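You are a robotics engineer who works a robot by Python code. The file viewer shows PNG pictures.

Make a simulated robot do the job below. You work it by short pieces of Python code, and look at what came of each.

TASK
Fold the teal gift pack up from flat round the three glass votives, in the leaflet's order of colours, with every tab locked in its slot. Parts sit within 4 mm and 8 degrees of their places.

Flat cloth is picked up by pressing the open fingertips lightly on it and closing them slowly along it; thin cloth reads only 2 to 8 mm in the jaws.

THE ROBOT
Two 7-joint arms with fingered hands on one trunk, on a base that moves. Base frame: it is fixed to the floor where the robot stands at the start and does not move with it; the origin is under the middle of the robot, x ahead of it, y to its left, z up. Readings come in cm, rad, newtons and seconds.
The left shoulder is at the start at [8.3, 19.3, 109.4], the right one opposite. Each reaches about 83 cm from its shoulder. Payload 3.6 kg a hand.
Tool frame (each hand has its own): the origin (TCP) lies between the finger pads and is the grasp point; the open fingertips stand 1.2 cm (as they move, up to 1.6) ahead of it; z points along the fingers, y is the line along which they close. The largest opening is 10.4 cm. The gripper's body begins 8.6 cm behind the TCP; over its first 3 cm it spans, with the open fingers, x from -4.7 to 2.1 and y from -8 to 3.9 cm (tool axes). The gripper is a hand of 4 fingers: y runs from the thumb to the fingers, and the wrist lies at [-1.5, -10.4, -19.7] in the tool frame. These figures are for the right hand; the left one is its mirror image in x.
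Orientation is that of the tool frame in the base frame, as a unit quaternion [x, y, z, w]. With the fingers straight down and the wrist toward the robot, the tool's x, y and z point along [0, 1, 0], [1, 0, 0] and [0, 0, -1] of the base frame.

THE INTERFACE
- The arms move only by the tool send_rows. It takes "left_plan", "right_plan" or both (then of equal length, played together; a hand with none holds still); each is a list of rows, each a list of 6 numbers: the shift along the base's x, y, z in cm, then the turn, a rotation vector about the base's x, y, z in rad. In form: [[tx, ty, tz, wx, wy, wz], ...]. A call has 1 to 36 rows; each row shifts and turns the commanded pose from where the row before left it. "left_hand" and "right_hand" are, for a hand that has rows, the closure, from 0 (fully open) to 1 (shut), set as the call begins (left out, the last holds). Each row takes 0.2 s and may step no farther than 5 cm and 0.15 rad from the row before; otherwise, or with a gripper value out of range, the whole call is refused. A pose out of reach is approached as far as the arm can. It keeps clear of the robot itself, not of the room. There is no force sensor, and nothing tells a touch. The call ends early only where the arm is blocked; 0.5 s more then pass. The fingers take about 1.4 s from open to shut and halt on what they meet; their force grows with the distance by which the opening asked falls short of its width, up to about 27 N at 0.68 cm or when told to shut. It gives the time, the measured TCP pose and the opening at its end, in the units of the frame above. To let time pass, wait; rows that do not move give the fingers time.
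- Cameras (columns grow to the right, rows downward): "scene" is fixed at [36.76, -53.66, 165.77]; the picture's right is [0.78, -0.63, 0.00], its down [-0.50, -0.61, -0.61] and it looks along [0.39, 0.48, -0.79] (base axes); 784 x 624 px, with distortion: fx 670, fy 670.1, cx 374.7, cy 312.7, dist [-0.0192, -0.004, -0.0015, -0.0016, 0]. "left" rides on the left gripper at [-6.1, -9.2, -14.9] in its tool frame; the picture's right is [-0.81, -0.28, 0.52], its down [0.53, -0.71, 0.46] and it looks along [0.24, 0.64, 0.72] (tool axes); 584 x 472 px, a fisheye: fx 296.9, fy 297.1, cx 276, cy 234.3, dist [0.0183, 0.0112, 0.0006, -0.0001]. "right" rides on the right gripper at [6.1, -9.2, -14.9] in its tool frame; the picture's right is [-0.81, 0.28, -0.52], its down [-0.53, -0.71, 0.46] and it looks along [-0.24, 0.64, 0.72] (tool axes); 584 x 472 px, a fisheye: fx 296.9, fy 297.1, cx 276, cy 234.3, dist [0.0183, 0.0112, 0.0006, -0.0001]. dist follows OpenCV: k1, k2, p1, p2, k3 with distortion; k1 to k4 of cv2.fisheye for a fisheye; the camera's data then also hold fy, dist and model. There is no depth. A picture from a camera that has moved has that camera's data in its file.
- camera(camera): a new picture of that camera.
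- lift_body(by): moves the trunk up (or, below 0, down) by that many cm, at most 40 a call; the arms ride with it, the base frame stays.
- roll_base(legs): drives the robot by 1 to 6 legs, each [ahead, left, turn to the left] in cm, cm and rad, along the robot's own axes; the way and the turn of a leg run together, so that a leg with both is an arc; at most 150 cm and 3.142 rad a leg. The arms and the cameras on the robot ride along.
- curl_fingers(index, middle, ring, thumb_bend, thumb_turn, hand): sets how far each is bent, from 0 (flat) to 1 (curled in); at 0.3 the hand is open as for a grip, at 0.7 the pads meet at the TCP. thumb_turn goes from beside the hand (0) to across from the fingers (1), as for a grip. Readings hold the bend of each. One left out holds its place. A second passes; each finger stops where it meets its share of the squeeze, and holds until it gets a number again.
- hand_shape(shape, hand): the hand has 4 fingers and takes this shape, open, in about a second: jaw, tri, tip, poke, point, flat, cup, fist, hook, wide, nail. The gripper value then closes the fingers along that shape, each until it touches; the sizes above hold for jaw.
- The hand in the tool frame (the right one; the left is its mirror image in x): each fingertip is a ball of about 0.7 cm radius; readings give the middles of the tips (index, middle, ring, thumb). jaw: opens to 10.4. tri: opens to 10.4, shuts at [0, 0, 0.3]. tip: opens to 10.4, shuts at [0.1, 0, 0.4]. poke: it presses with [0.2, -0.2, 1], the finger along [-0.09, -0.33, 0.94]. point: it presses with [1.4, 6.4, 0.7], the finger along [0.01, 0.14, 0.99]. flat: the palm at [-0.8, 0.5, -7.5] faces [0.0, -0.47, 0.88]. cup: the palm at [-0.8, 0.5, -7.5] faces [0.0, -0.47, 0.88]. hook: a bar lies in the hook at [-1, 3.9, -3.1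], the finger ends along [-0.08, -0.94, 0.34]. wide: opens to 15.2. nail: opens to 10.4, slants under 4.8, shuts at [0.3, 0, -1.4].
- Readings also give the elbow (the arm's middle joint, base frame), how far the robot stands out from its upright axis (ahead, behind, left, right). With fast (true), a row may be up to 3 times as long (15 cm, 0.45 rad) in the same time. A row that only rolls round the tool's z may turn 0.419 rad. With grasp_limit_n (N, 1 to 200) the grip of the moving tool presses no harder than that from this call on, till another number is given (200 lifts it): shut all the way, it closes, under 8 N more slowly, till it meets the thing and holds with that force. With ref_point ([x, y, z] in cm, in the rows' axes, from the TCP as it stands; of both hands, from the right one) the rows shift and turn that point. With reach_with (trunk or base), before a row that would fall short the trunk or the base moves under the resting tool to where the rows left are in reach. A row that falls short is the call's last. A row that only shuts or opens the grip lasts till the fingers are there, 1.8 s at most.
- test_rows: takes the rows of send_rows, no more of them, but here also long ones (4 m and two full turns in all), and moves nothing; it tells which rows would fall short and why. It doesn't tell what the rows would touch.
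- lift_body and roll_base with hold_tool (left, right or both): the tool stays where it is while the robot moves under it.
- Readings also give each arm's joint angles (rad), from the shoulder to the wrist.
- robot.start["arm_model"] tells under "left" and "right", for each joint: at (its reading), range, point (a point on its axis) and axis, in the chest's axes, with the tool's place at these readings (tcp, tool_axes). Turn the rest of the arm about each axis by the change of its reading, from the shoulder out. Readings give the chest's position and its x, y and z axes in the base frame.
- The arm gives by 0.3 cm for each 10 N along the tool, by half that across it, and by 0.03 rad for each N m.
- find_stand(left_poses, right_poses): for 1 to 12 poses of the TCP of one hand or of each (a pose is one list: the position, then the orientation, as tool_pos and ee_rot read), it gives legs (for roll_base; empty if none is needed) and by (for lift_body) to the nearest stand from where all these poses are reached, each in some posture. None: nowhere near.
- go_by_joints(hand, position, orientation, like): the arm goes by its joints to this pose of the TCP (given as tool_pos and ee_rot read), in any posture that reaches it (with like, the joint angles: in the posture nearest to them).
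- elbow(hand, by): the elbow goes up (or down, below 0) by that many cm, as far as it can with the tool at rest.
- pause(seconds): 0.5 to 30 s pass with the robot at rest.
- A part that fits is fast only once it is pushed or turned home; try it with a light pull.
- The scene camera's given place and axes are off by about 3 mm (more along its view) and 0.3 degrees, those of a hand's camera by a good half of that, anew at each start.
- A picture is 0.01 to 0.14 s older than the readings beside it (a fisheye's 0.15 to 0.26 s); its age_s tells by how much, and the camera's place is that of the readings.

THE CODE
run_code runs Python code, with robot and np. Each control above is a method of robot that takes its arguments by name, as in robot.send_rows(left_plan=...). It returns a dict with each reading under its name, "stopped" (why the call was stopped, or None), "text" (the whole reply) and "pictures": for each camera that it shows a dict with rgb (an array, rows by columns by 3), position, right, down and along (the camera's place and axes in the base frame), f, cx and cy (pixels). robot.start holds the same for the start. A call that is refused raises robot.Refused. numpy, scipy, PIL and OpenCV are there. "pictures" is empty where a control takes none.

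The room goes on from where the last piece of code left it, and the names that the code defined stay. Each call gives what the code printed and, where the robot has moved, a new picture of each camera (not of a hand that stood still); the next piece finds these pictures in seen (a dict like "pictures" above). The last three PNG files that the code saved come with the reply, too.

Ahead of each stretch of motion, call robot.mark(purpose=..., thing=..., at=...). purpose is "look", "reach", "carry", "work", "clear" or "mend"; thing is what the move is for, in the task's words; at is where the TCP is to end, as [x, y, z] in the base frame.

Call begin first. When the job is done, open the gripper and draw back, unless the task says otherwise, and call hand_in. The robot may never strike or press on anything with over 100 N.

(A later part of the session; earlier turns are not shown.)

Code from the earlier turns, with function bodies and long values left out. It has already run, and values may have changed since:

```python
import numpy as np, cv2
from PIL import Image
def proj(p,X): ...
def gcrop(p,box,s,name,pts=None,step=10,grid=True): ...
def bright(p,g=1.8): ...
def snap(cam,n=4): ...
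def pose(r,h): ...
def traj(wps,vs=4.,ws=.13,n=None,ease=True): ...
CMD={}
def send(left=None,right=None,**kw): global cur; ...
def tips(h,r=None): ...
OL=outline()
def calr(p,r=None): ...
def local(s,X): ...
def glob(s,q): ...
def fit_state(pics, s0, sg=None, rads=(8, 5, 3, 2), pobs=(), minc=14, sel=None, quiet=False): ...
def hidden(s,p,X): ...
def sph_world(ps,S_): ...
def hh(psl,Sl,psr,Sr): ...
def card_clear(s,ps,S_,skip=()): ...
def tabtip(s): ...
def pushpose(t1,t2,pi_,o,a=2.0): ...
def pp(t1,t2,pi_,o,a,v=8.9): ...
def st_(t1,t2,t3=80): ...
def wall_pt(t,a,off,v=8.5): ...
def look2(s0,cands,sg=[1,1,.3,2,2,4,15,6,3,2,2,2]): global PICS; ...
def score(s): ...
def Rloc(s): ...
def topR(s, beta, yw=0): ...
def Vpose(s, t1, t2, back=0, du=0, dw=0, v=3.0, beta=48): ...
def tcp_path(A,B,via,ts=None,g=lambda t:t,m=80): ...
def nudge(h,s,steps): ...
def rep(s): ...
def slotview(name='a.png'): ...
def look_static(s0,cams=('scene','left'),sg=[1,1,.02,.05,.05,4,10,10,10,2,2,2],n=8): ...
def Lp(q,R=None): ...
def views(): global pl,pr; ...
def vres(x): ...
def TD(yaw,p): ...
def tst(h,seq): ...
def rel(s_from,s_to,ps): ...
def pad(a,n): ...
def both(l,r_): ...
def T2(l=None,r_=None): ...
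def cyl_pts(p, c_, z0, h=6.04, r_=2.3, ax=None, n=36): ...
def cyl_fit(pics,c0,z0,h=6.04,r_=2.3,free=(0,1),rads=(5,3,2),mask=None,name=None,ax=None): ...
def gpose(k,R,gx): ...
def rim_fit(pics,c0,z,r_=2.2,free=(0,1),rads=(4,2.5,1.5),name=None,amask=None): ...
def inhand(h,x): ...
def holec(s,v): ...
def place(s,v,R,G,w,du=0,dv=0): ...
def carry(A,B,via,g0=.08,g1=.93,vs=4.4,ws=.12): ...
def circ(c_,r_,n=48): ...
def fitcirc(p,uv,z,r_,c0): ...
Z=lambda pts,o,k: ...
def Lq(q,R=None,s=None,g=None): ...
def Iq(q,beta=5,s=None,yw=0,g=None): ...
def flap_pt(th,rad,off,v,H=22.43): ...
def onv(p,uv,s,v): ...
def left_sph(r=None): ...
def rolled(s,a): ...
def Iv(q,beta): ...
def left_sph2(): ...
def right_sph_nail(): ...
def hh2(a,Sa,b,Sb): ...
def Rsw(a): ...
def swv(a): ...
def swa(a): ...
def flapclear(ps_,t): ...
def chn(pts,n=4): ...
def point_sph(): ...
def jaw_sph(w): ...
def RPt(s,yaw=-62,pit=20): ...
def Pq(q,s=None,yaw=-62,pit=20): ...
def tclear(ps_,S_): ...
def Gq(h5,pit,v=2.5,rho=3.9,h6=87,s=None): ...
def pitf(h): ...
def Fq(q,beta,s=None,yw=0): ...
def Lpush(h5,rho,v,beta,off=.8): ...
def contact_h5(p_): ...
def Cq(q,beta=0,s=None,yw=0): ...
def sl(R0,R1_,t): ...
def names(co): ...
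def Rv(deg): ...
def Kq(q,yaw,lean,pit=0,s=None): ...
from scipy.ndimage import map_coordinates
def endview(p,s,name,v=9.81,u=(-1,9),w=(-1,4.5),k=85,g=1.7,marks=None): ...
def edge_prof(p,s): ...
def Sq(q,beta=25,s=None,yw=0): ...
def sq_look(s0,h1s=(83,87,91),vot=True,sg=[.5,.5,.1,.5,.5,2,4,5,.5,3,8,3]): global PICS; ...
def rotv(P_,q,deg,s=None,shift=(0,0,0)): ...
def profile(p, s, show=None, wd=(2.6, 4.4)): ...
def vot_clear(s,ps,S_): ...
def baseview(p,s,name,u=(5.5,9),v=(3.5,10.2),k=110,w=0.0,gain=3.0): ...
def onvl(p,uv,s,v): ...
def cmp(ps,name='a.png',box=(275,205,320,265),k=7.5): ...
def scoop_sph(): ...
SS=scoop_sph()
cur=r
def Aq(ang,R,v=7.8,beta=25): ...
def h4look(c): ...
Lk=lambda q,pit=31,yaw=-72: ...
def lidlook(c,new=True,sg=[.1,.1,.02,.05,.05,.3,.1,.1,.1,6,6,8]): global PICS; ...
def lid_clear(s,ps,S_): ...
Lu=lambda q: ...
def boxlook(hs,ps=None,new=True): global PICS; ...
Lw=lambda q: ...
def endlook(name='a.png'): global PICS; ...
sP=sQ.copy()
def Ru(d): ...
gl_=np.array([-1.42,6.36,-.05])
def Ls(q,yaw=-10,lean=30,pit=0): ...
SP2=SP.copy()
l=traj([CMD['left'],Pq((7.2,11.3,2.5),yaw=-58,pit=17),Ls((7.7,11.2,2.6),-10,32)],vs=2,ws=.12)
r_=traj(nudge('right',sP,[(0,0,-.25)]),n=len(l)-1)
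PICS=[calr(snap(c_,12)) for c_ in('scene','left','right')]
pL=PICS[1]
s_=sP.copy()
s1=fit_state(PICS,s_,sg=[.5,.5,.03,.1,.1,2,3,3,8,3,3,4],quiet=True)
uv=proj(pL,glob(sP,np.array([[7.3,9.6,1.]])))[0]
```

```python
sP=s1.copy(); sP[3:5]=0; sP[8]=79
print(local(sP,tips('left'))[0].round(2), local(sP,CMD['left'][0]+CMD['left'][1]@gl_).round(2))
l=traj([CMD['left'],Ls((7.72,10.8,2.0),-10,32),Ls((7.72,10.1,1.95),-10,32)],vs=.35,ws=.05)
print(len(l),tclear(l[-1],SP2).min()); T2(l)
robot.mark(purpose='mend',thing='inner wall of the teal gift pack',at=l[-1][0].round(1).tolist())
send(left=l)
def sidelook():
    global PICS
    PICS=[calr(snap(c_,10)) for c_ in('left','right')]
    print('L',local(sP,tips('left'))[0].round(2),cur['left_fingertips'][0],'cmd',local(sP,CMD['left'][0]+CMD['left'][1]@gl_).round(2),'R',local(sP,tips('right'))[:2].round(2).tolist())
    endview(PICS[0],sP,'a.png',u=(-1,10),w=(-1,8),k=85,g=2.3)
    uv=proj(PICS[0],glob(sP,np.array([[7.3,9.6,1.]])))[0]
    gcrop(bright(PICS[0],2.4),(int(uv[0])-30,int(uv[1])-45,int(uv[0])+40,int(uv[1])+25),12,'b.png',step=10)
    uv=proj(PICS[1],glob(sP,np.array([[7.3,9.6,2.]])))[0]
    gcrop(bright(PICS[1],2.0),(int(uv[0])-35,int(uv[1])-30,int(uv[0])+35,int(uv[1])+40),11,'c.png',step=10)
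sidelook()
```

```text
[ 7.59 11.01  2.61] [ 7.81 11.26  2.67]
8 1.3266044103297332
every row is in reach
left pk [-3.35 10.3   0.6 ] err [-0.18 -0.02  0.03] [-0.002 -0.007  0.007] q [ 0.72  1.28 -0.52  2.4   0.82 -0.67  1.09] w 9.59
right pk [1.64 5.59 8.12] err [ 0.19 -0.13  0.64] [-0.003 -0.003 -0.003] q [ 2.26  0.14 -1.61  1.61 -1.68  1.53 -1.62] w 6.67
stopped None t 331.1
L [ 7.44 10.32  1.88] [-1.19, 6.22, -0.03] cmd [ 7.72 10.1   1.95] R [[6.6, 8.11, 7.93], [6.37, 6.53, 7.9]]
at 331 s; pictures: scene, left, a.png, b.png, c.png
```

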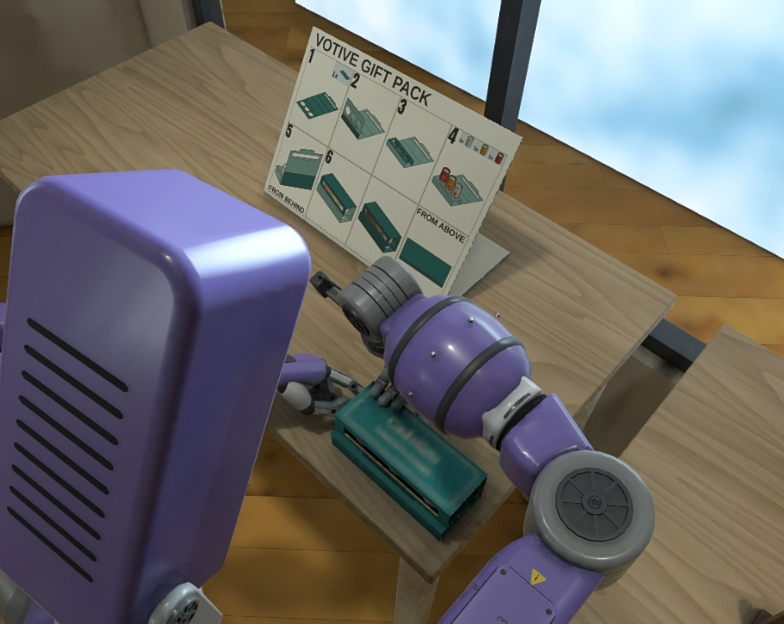

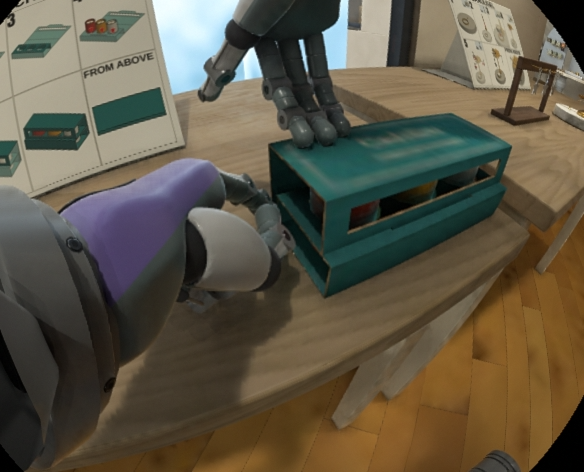

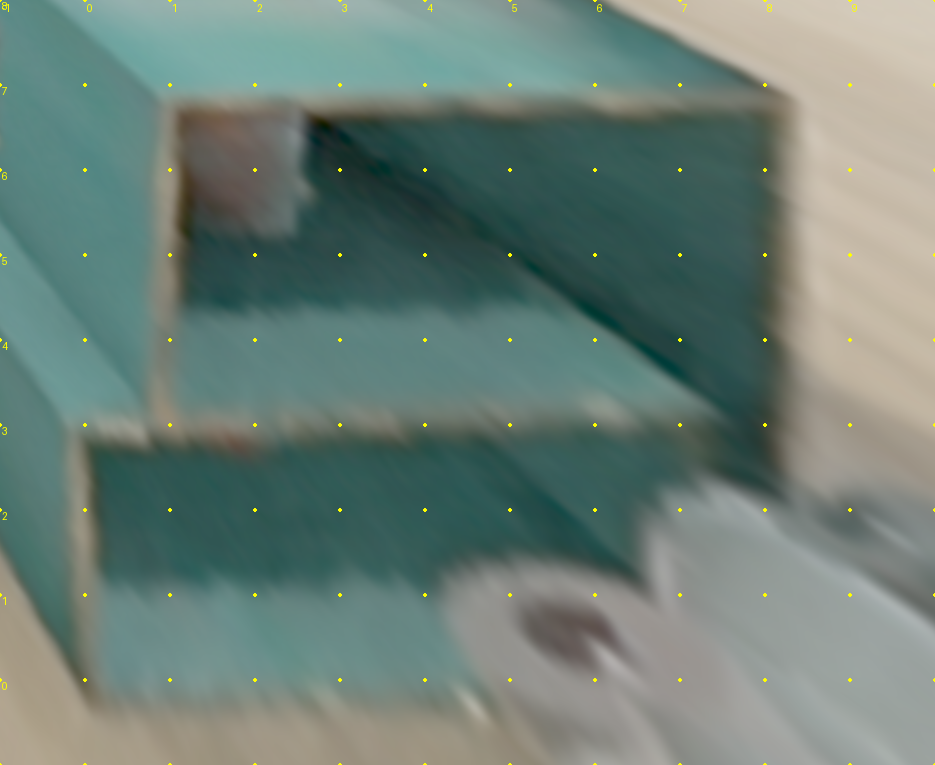

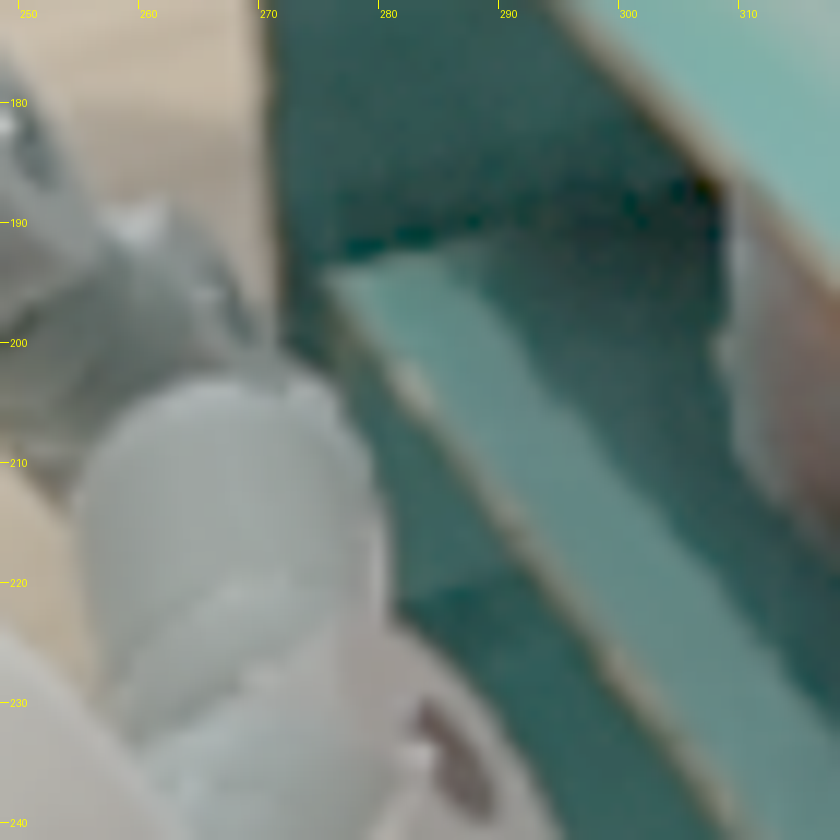

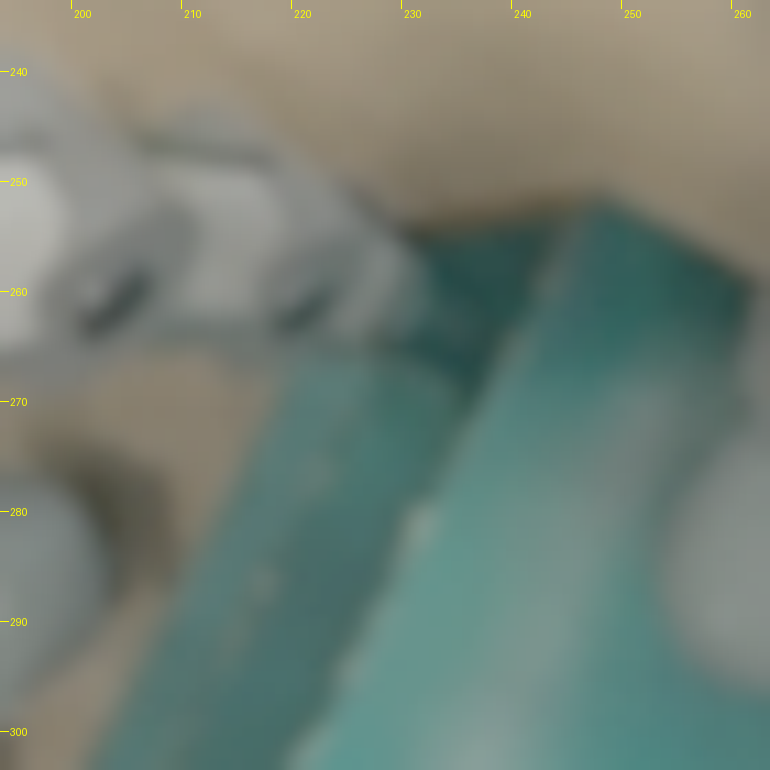

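```python
def relL(pic=None,s0=None):
    pic=PICS[0] if pic is None else pic
    s_=sP.copy() if s0 is None else s0.copy()
    s2=fit_state([pic],s_,sg=[.5,.5,.3,.3,.3,1,2,2,.5,1,1,2],rads=(4,3,2,2),quiet=True); print(s2.round(2),'tip',local(s2,tips('left'))[0].round(2)); return s2
s2=relL()
s3=relL(pL)
endview(PICS[0],s2,'a.png',u=(-1,10),w=(-1,8),k=85,g=2.3)
# floor view: rectify onto the base's top, to see the foot line
def floorview(p,s,name,w=0.,u=(4,9.5),v=(5.5,11),k=130,g=2.8):
    uu=np.arange(u[0],u[1],1/k); vv=np.arange(v[0],v[1],1/k); Uu,Vv=np.meshgrid(uu,vv)
    X=glob(s,np.c_[Uu.ravel(),Vv.ravel(),np.full(Uu.size,w)]); uv=proj(p,X); im=bright(p,g)['rgb'].astype(float)
    o=np.stack([map_coordinates(im[...,c],[uv[:,1],uv[:,0]],order=3) for c in range(3)],-1).reshape(*Uu.shape,3).clip(0,255).astype(np.uint8)
    I=Image.fromarray(o); from PIL import ImageDraw; d=ImageDraw.Draw(I)
    for a in range(int(np.ceil(u[0])),int(u[1])+1):
        for b in range(int(np.ceil(v[0])),int(v[1])+1):
            x_,y_=(a-u[0])*k,(b-v[0])*k; d.ellipse([x_-1.5,y_-1.5,x_+1.5,y_+1.5],fill='yellow')
        d.text(((a-u[0])*k+2,2),str(a),fill='yellow')
    for b in range(int(np.ceil(v[0])),int(v[1])+1): d.text((2,(b-v[0])*k),str(b),fill='yellow')
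    if name: I.save(name)
    return I
A=floorview(pL,s3,None,k=100); B=floorview(PICS[0],s2,None,k=100)
I=Image.new('RGB',(A.width*2,A.height)); I.paste(A,(0,0)); I.paste(B,(A.width,0)); I.save('b.png')
```

```text
[-5.03 -1.78 -0.    0.03  0.01 -0.1  88.2  89.08 79.   89.95 90.45 86.83] tip [ 7.57 10.22  1.86]
[-4.93 -1.81  0.05  0.01 -0.02 -0.13 88.03 88.82 79.   89.95 90.39 86.77] tip [ 7.48 10.25  1.81]
at 331 s; pictures: a.png, b.png
```

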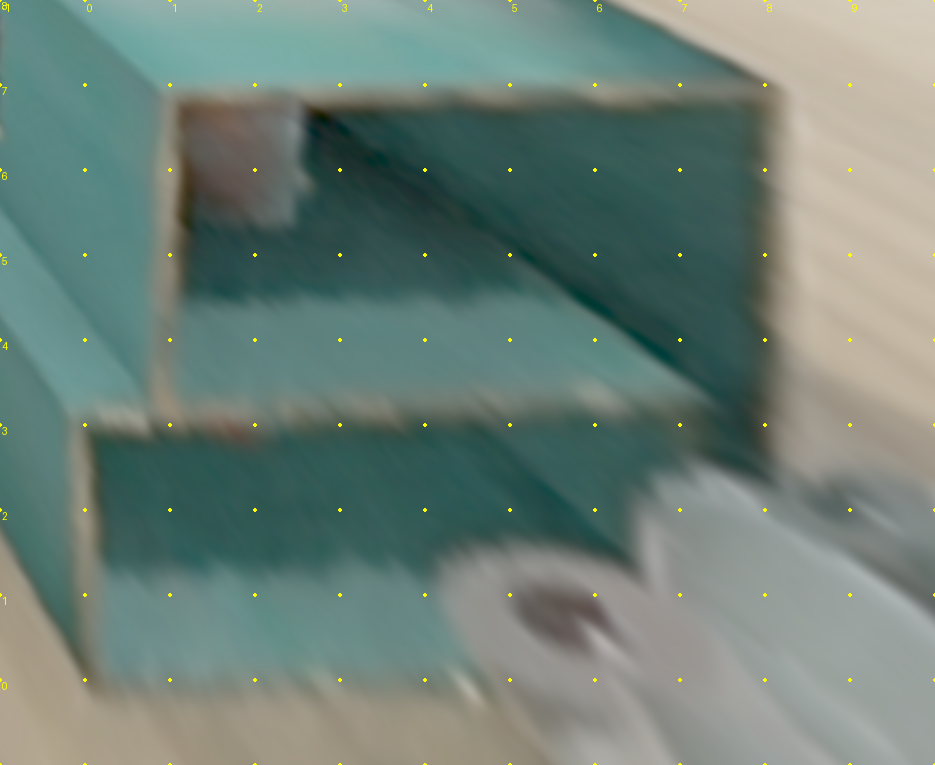

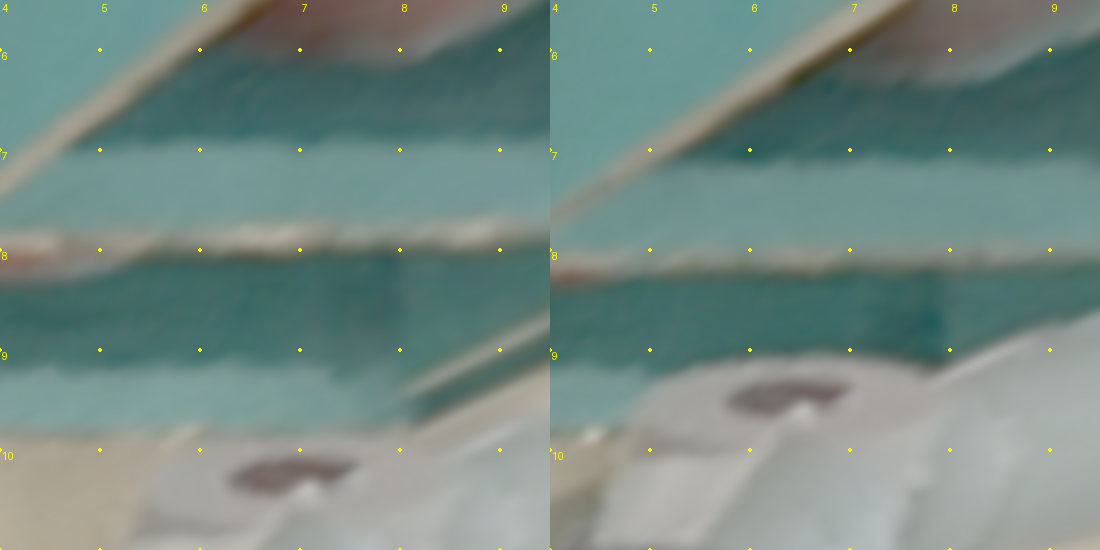

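```python
l=traj([CMD['left'],Ls((7.72,9.88,1.95),-10,32),Ls((7.3,9.85,1.92),-10,32)],vs=.12,ws=.05)
print(len(l))
robot.mark(purpose='work',thing='inner wall of the teal gift pack',at=l[-1][0].round(1).tolist())
send(left=l)
FV=[B]
def footlook():
    global PICS,s2
    PICS=[calr(snap(c_,10)) for c_ in('left','right')]
    print('L',local(sP,tips('left'))[0].round(2),cur['left_fingertips'][0],'cmd',local(sP,CMD['left'][0]+CMD['left'][1]@gl_).round(2),'R',local(sP,tips('right'))[:2].round(2).tolist())
    s2=relL(PICS[0],s2)
    endview(PICS[0],s2,'a.png',u=(-1,10),w=(-1,8),k=85,g=2.3)
    FV.append(floorview(PICS[0],s2,None,k=100))
    A,B=FV[-2:]; I=Image.new('RGB',(A.width*2,A.height)); I.paste(A,(0,0)); I.paste(B,(A.width,0)); I.save('b.png')
    uv=proj(PICS[1],glob(sP,np.array([[7.3,9.6,2.]])))[0]
    gcrop(bright(PICS[1],2.0),(int(uv[0])-35,int(uv[1])-30,int(uv[0])+35,int(uv[1])+40),11,'c.png',step=10)
footlook()
```

```text
9
left pk [-3.7  10.18  0.47] err [-0.12  0.11 -0.07] [ 0.    -0.002  0.014] q [ 0.7   1.28 -0.52  2.41  0.79 -0.68  1.12] w 0.01
right pk [1.65 5.63 8.15] err [ 0.2  -0.09  0.67] [-0.003 -0.003 -0.003] q [ 2.26  0.14 -1.61  1.61 -1.67  1.53 -1.62] w 6.6
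stopped None t 333.2
L [ 7.33 10.09  1.91] [-1.38, 6.48, -0.11] cmd [7.3  9.85 1.92] R [[6.68, 8.11, 7.88], [6.38, 6.57, 7.93]]
[-4.96 -1.85 -0.02  0.08  0.05 -0.19 87.64 89.04 79.   89.97 90.47 86.58] tip [ 7.38 10.07  1.9 ]
at 333 s; pictures: scene, left, a.png, b.png, c.png
```

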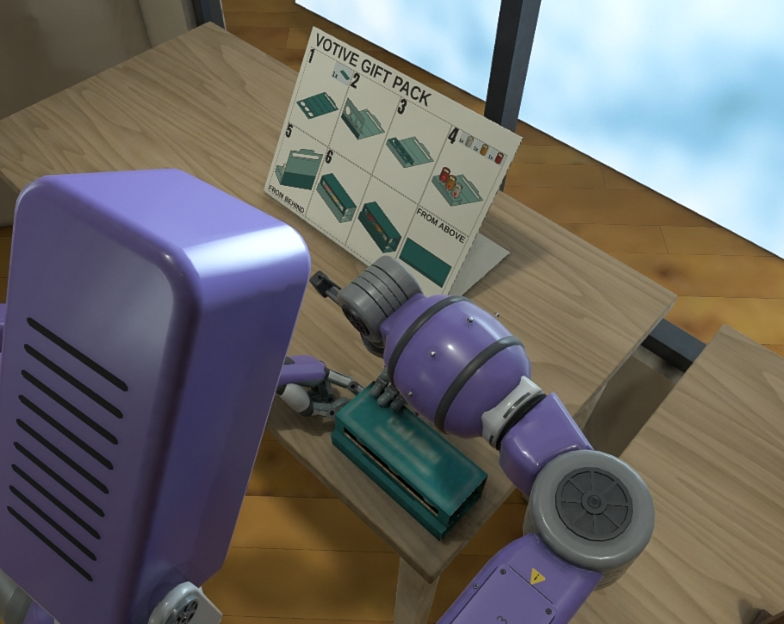

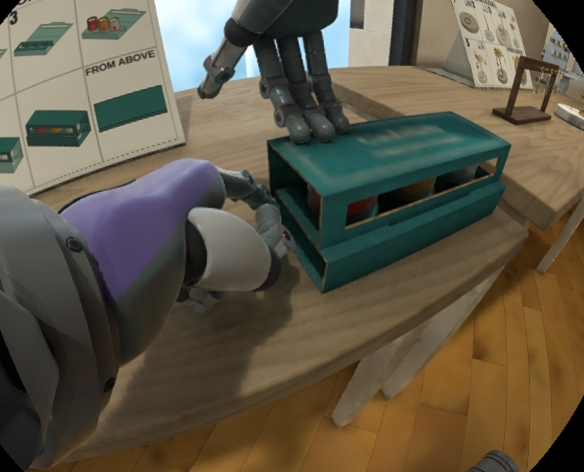

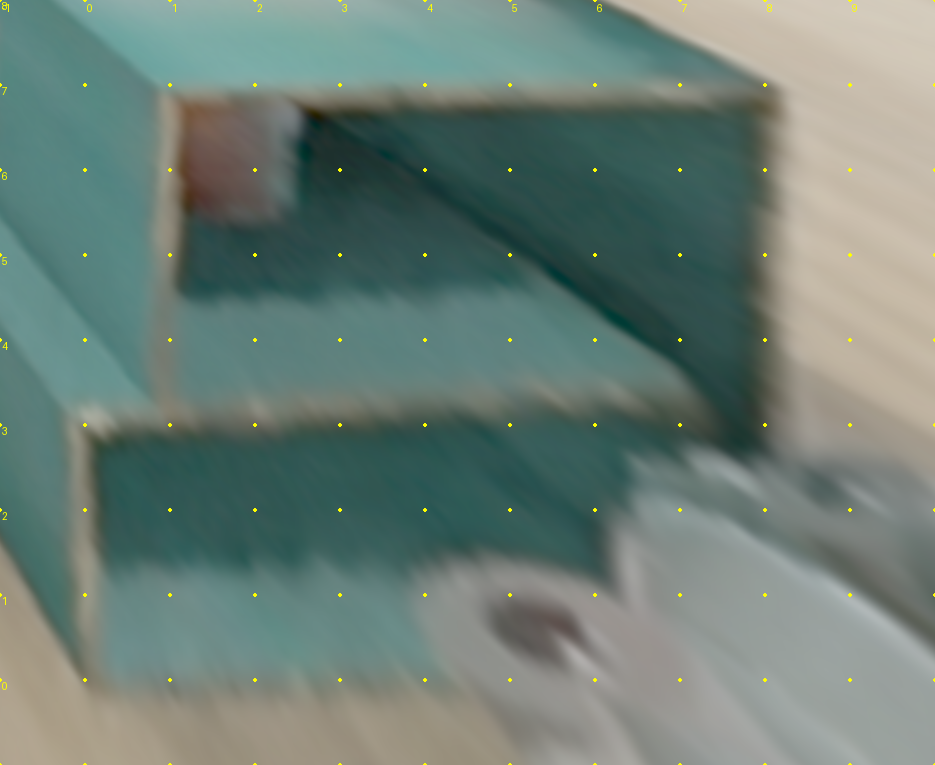

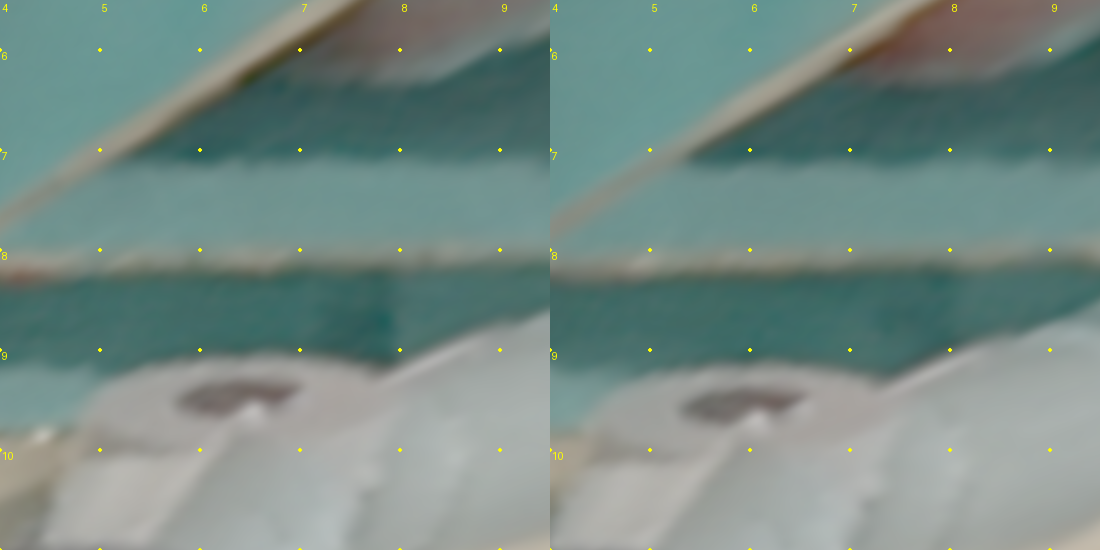

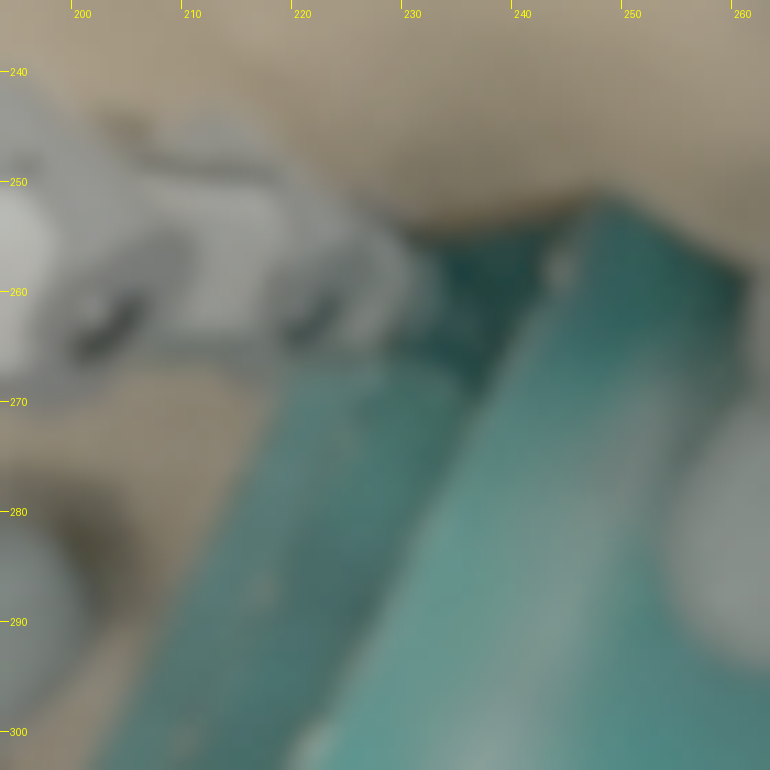

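```python
from PIL import ImageDraw
def marks(p,box,k,name,pts,circ=(),g=2.0):
    im=Image.fromarray(bright(p,g)['rgb']).crop(box).resize(((box[2]-box[0])*k,(box[3]-box[1])*k),Image.BICUBIC); d=ImageDraw.Draw(im)
    for X,c in pts:
        for x_,y_ in (proj(p,np.atleast_2d(X))+.5-box[:2])*k: d.ellipse([x_-1.5,y_-1.5,x_+1.5,y_+1.5],fill=c)
    for X,r,c in circ:
        n=X-p['position']; n/=np.linalg.norm(n); a=np.cross(n,[1,0,0]); a/=np.linalg.norm(a); b=np.cross(n,a); t=np.linspace(0,6.28,40)[:,None]
        for x_,y_ in (proj(p,X+r*(np.cos(t)*a+np.sin(t)*b))+.5-box[:2])*k: d.ellipse([x_-1,y_-1,x_+1,y_+1],fill=c)
    im.save(name)
pR=PICS[1]
sR=fit_state([pR],s2.copy(),sg=[.5,.5,.05,.1,.1,1,.3,.3,.5,.3,.3,.3],rads=(4,3,2,2),quiet=True); print(sR.round(2), local(sR,pR['position']).round(1), local(sR,tips('left'))[0].round(2))
t=np.linspace(0,1,12)[:,None]
def seg(s,a,b): return glob(s,np.array(a)*(1-t)+np.array(b)*t)
def edges(s): return [(seg(s,(8.18,9.81,0),(8.18,9.81,7)),'red'),(seg(s,(7.3,9.81,3.3),(7.85,9.55,.3)),'yellow'),(seg(s,(7.3,9.81,3.3),(4,9.81,3.2)),'orange'),(seg(s,(8.18,9.81,7),(4,9.81,7)),'red'),(seg(s,(8.18,9.81,0),(4,9.81,0)),'blue')]
marks(pR,(195,235,265,300),14,'c.png',edges(sR),[(tips('left')[0],.7,'magenta')])
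marks(PICS[0],(240,170,310,240),13,'a.png',edges(s2),[(tips('left')[0],.7,'magenta')],g=2.3)
```

```text
[-4.94 -1.79  0.15  0.1   0.04 -0.53 87.62 89.04 79.   89.88 90.47 86.63] [ 4.6 13.9 25.6] [ 7.3  10.05  1.73]
at 333 s; pictures: c.png, a.png
```

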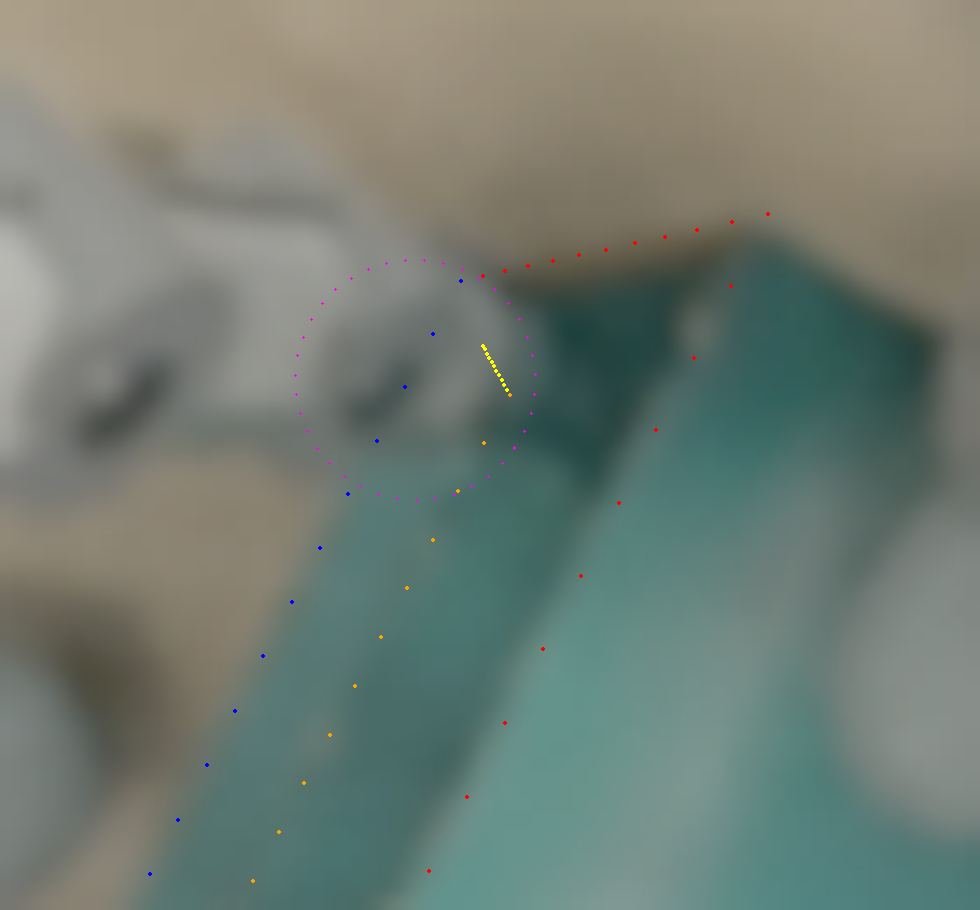

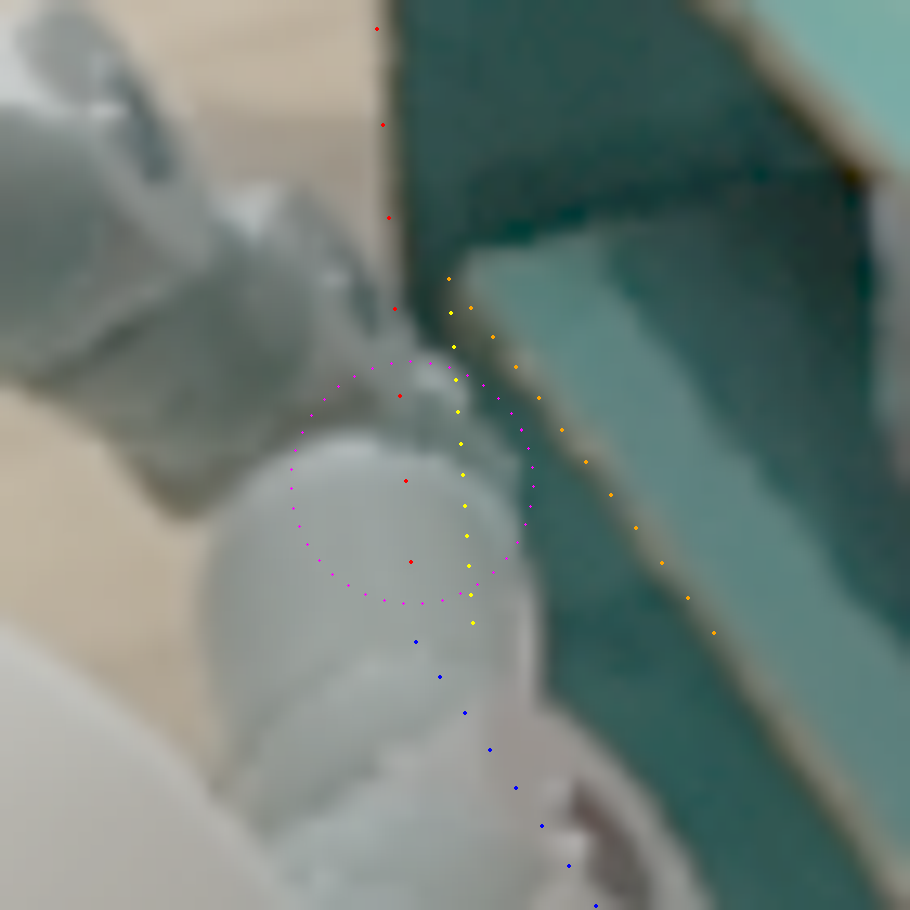

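```python
l=traj([CMD['left'],Ls((7.27,9.65,1.92),-10,32),Ls((6.95,9.62,1.9),-10,32)],vs=.12,ws=.05)
print(len(l))
robot.mark(purpose='work',thing='inner wall of the teal gift pack',at=l[-1][0].round(1).tolist())
send(left=l)
footlook()
```

```text
8
left pk [-3.85 10.2   0.61] err [0.08 0.35 0.09] [-0.    -0.003  0.021] q [ 0.69  1.28 -0.51  2.43  0.77 -0.7   1.14] w 9.61
right pk [1.65 5.61 8.09] err [ 0.19 -0.11  0.61] [-0.003 -0.003 -0.003] q [ 2.26  0.14 -1.61  1.61 -1.68  1.53 -1.62] w 6.52
stopped None t 335.1
L [ 7.   10.17  2.05] [-1.39, 6.29, -0.12] cmd [6.95 9.62 1.9 ] R [[6.6, 8.05, 7.96], [6.4, 6.54, 7.92]]
[-4.93 -1.86 -0.02  0.15  0.03 -0.29 87.64 89.34 79.   89.97 90.48 86.61] tip [ 7.   10.17  2.03]
at 335 s; pictures: scene, left, a.png, b.png, c.png
```

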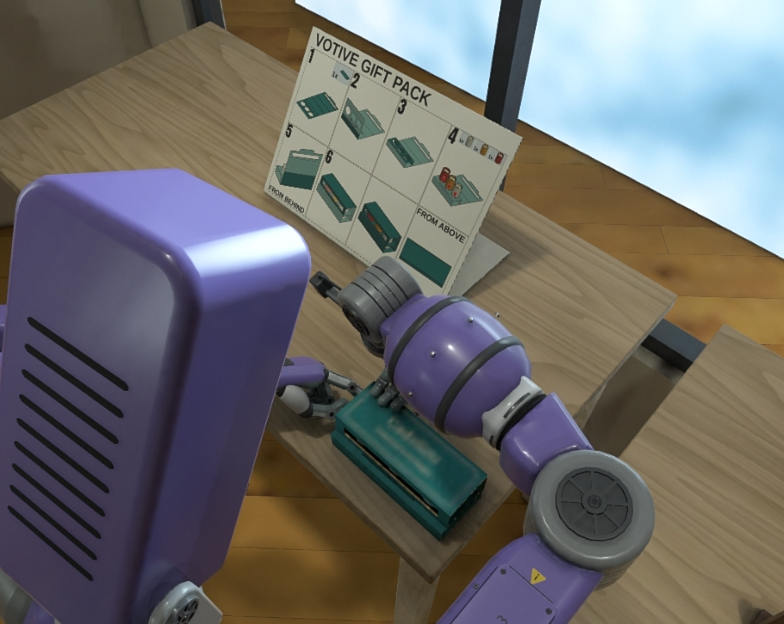

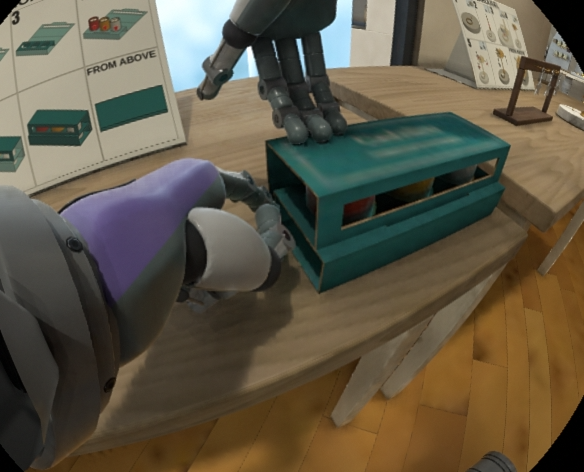

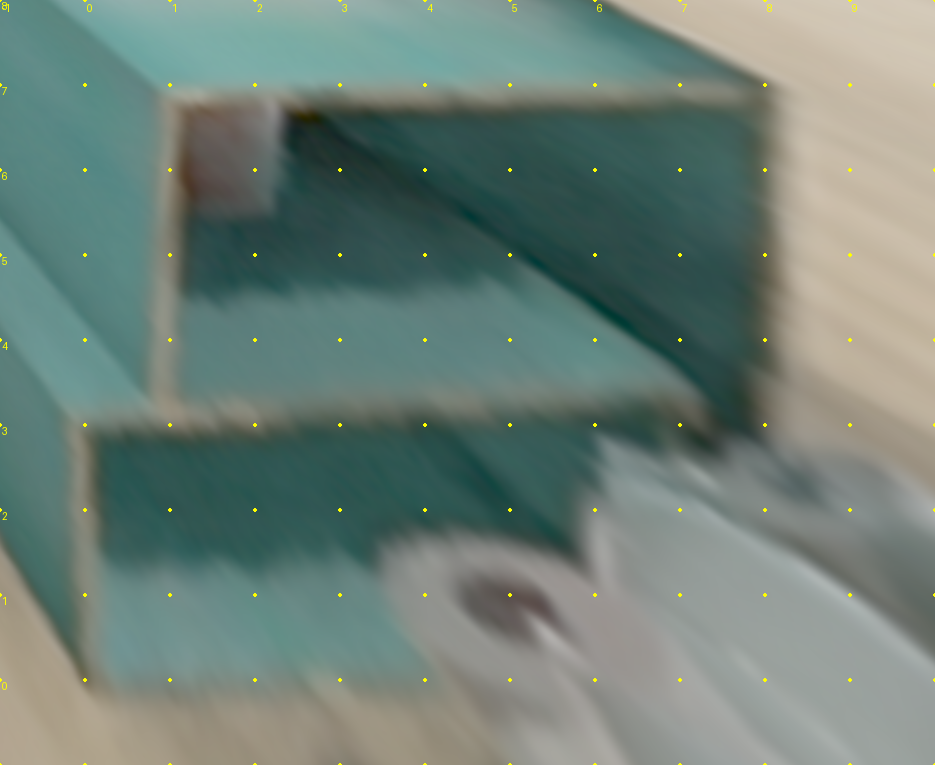

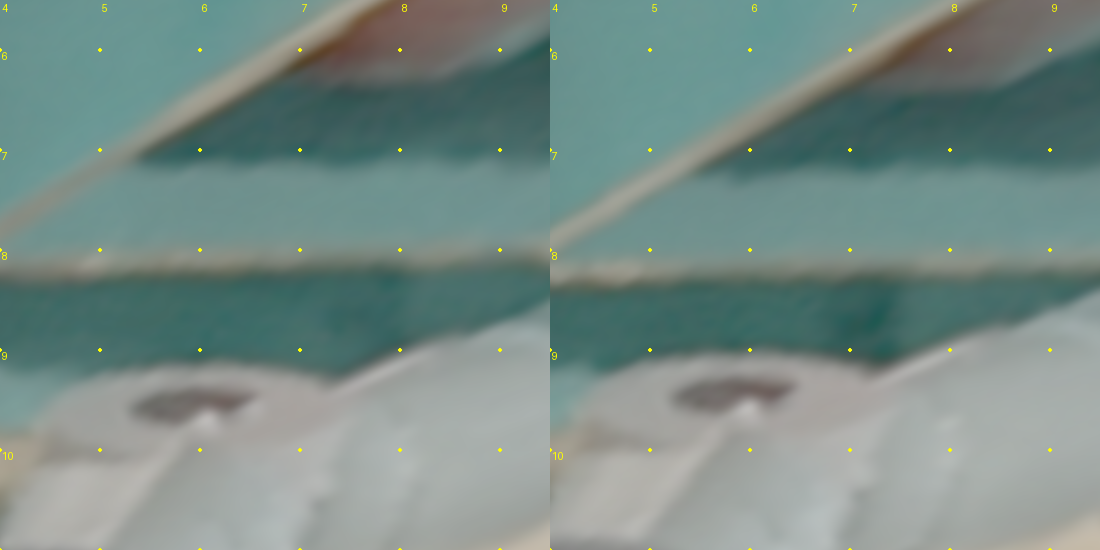

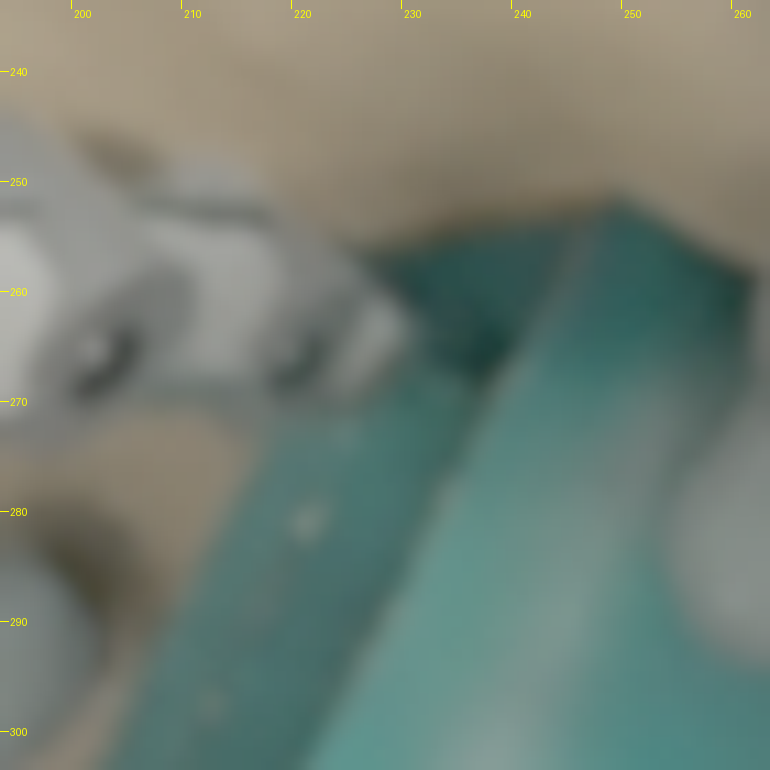

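```python
l=traj([CMD['left'],Ls((6.95,9.6,1.45),-10,32)],vs=.12,ws=.05)
print(len(l),tclear(l[-1],SP2).min())
robot.mark(purpose='work',thing='inner wall tabs of the teal gift pack',at=l[-1][0].round(1).tolist())
send(left=l)
footlook()
```

```text
7 0.8266044103297332
left pk [-3.84 10.09  0.13] err [0.1  0.26 0.06] [-0.002 -0.01   0.021] q [ 0.68  1.27 -0.51  2.42  0.75 -0.68  1.14] w 0.02
right pk [1.66 5.58 7.97] err [ 0.21 -0.15  0.49] [-0.003 -0.006 -0.004] q [ 2.26  0.14 -1.61  1.61 -1.68  1.53 -1.62] w 6.59
stopped None t 337.1
L [7.02 9.87 1.61] [-1.55, 6.32, -0.01] cmd [6.95 9.6  1.45] R [[6.62, 8.01, 7.84], [6.38, 6.48, 7.85]]
[-5.04 -1.99 -0.04  0.15  0.05 -0.31 87.66 90.16 79.   90.05 90.48 86.54] tip [ 7.13 10.01  1.62]
at 337 s; pictures: scene, left, a.png, b.png, c.png
```

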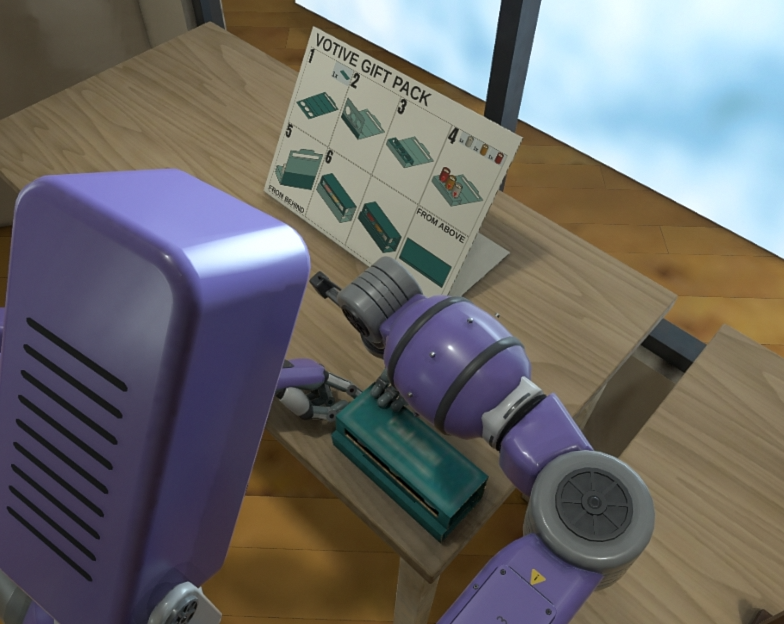

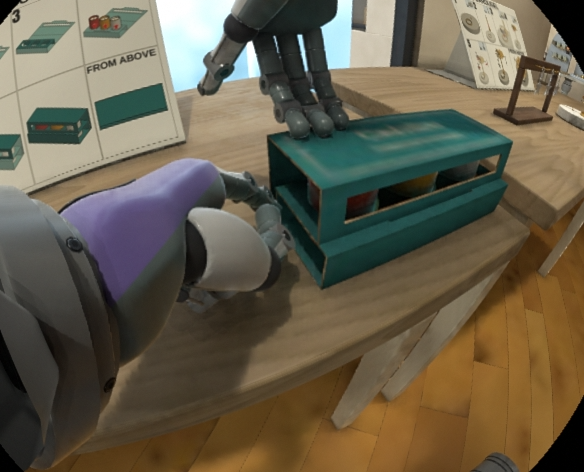

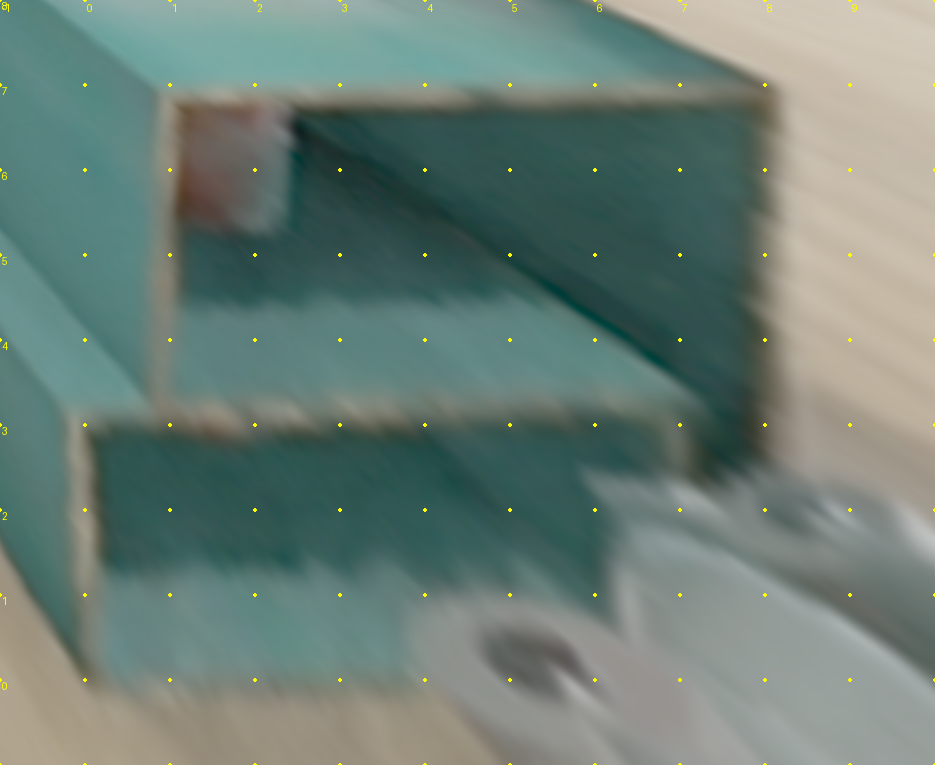

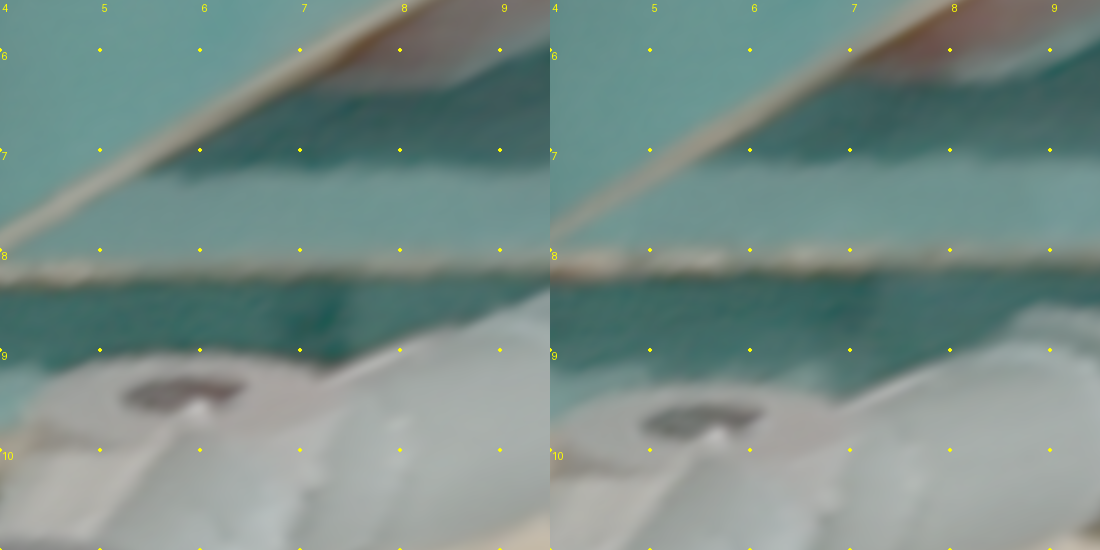

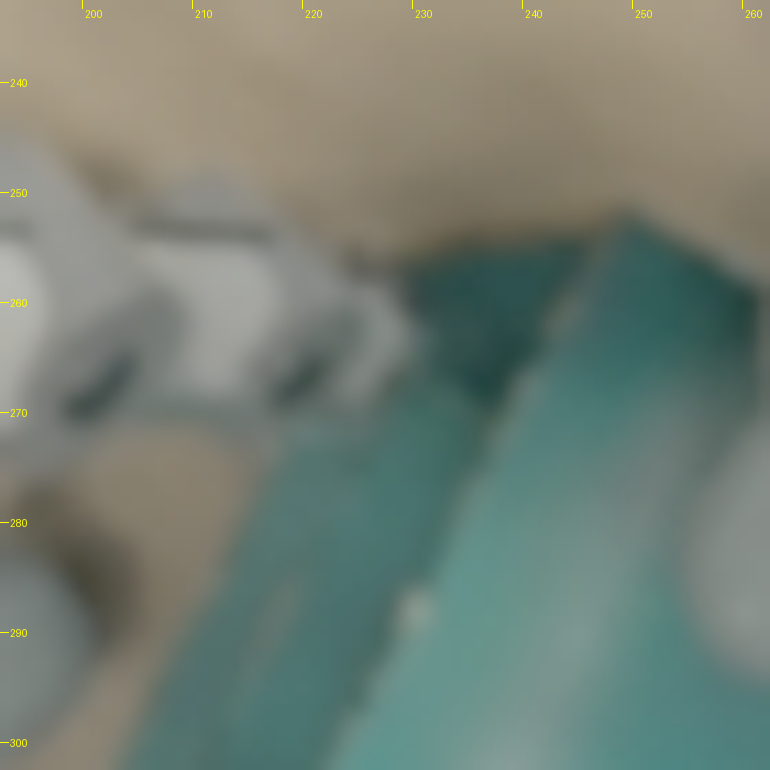

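```python
def edgeline(p,s,w0,us,half=.45):
    o,uu,ww=endview(p,s,None,u=(-1,9),w=(-1,8),k=50,g=1.7)
    o=o.astype(float); f=o[...,0]-.5*(o[...,1]+o[...,2])*.8
    out=[]
    for u_ in us:
        c=np.abs(uu-u_)<.3; m=np.abs(ww-w0)<half; y=f[m][:,c].mean(1); y=y-np.linspace(y[0],y[-1],len(y)); y=np.clip(y-.4*y.max(),0,None); out.append((y*ww[m]).sum()/y.sum())
    out=np.array(out); k=np.polyfit(us,out,1); return out.round(2),round(np.degrees(k[0]),2)
us=np.array([1.5,2.5,3.5,4.5,5.5,6.3])
print('deck',edgeline(PICS[0],s2,3.15,us)); print('lid',edgeline(PICS[0],s2,6.9,us))
print('before: deck',edgeline(pL,s3,3.2,us)); print('lid',edgeline(pL,s3,6.9,us))
print(OL[(OL[:,0]<-13)][:,:2].round(2).tolist())
```

```text
deck (array([3.07, 3.1 , 3.13, 3.19, 3.19, 3.24]), np.float64(1.94))
lid (array([6.8 , 6.85, 6.86, 6.84, 6.87, 6.89]), np.float64(0.9))
before: deck (array([3.09, 3.15, 3.22, 3.25, 3.26, 3.33]), np.float64(2.59))
lid (array([6.77, 6.83, 6.86, 6.86, 6.88, 6.9 ]), np.float64(1.32))
[[-13.43, -9.0], [-13.43, -8.3], [-13.43, -7.7], [-13.43, -4.2], [-13.43, -3.4], [-13.43, -2.6], [-13.43, -1.8], [-13.43, 1.8], [-13.43, 2.6], [-13.43, 3.4], [-13.43, 4.2], [-13.43, 7.7], [-13.43, 8.3], [-13.43, 9.0], [-13.62, -6.5], [-13.62, -6.0], [-13.62, -5.5], [-13.62, -0.5], [-13.62, 0.0], [-13.62, 0.5], [-13.62, 5.5], [-13.62, 6.0], [-13.62, 6.5]]
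at 337 s; pictures: none, as the robot has not moved
```

```python
l=traj([CMD['left'],Ls((7.17,9.55,1.2),-10,32)],n=8)
r_=pad(traj(nudge('right',sP,[(0,0,-.3)]),n=3),8)
print(len(l),len(r_),tclear(l[-1],SP2).min())
robot.mark(purpose='work',thing='inner wall tabs of the teal gift pack',at=l[-1][0].round(1).tolist())
send(left=l,right=r_)
footlook(); print('deck',edgeline(PICS[0],s2,3.15,us)); print('lid',edgeline(PICS[0],s2,6.9,us))
```

```text
9 9 0.5766044103297332
left pk [-3.68 10.08 -0.13] err [0.04 0.3  0.05] [-0.003 -0.009  0.019] q [ 0.68  1.26 -0.52  2.41  0.75 -0.68  1.13] w 0.02
right pk [1.73 5.53 7.77] err [ 0.27 -0.19  0.59] [-0.006 -0.006 -0.004] q [ 2.25  0.14 -1.62  1.61 -1.68  1.53 -1.62] w 6.71
stopped None t 339.2
L [ 7.14 10.06  1.11] [-1.26, 6.23, 0.08] cmd [7.17 9.55 1.2 ] R [[6.6, 8.08, 7.76], [6.26, 6.42, 7.82]]
[-5.   -1.99 -0.02  0.07  0.04 -0.51 87.67 90.42 79.   90.08 90.44 86.61] tip [ 7.17 10.21  1.1 ]
deck (array([3.05, 3.1 , 3.14, 3.18, 3.18, 3.19]), np.float64(1.7))
lid (array([6.71, 6.84, 6.85, 6.87, 6.87, 6.88]), np.float64(1.65))
at 339 s; pictures: scene, a.png, b.png, c.png
```

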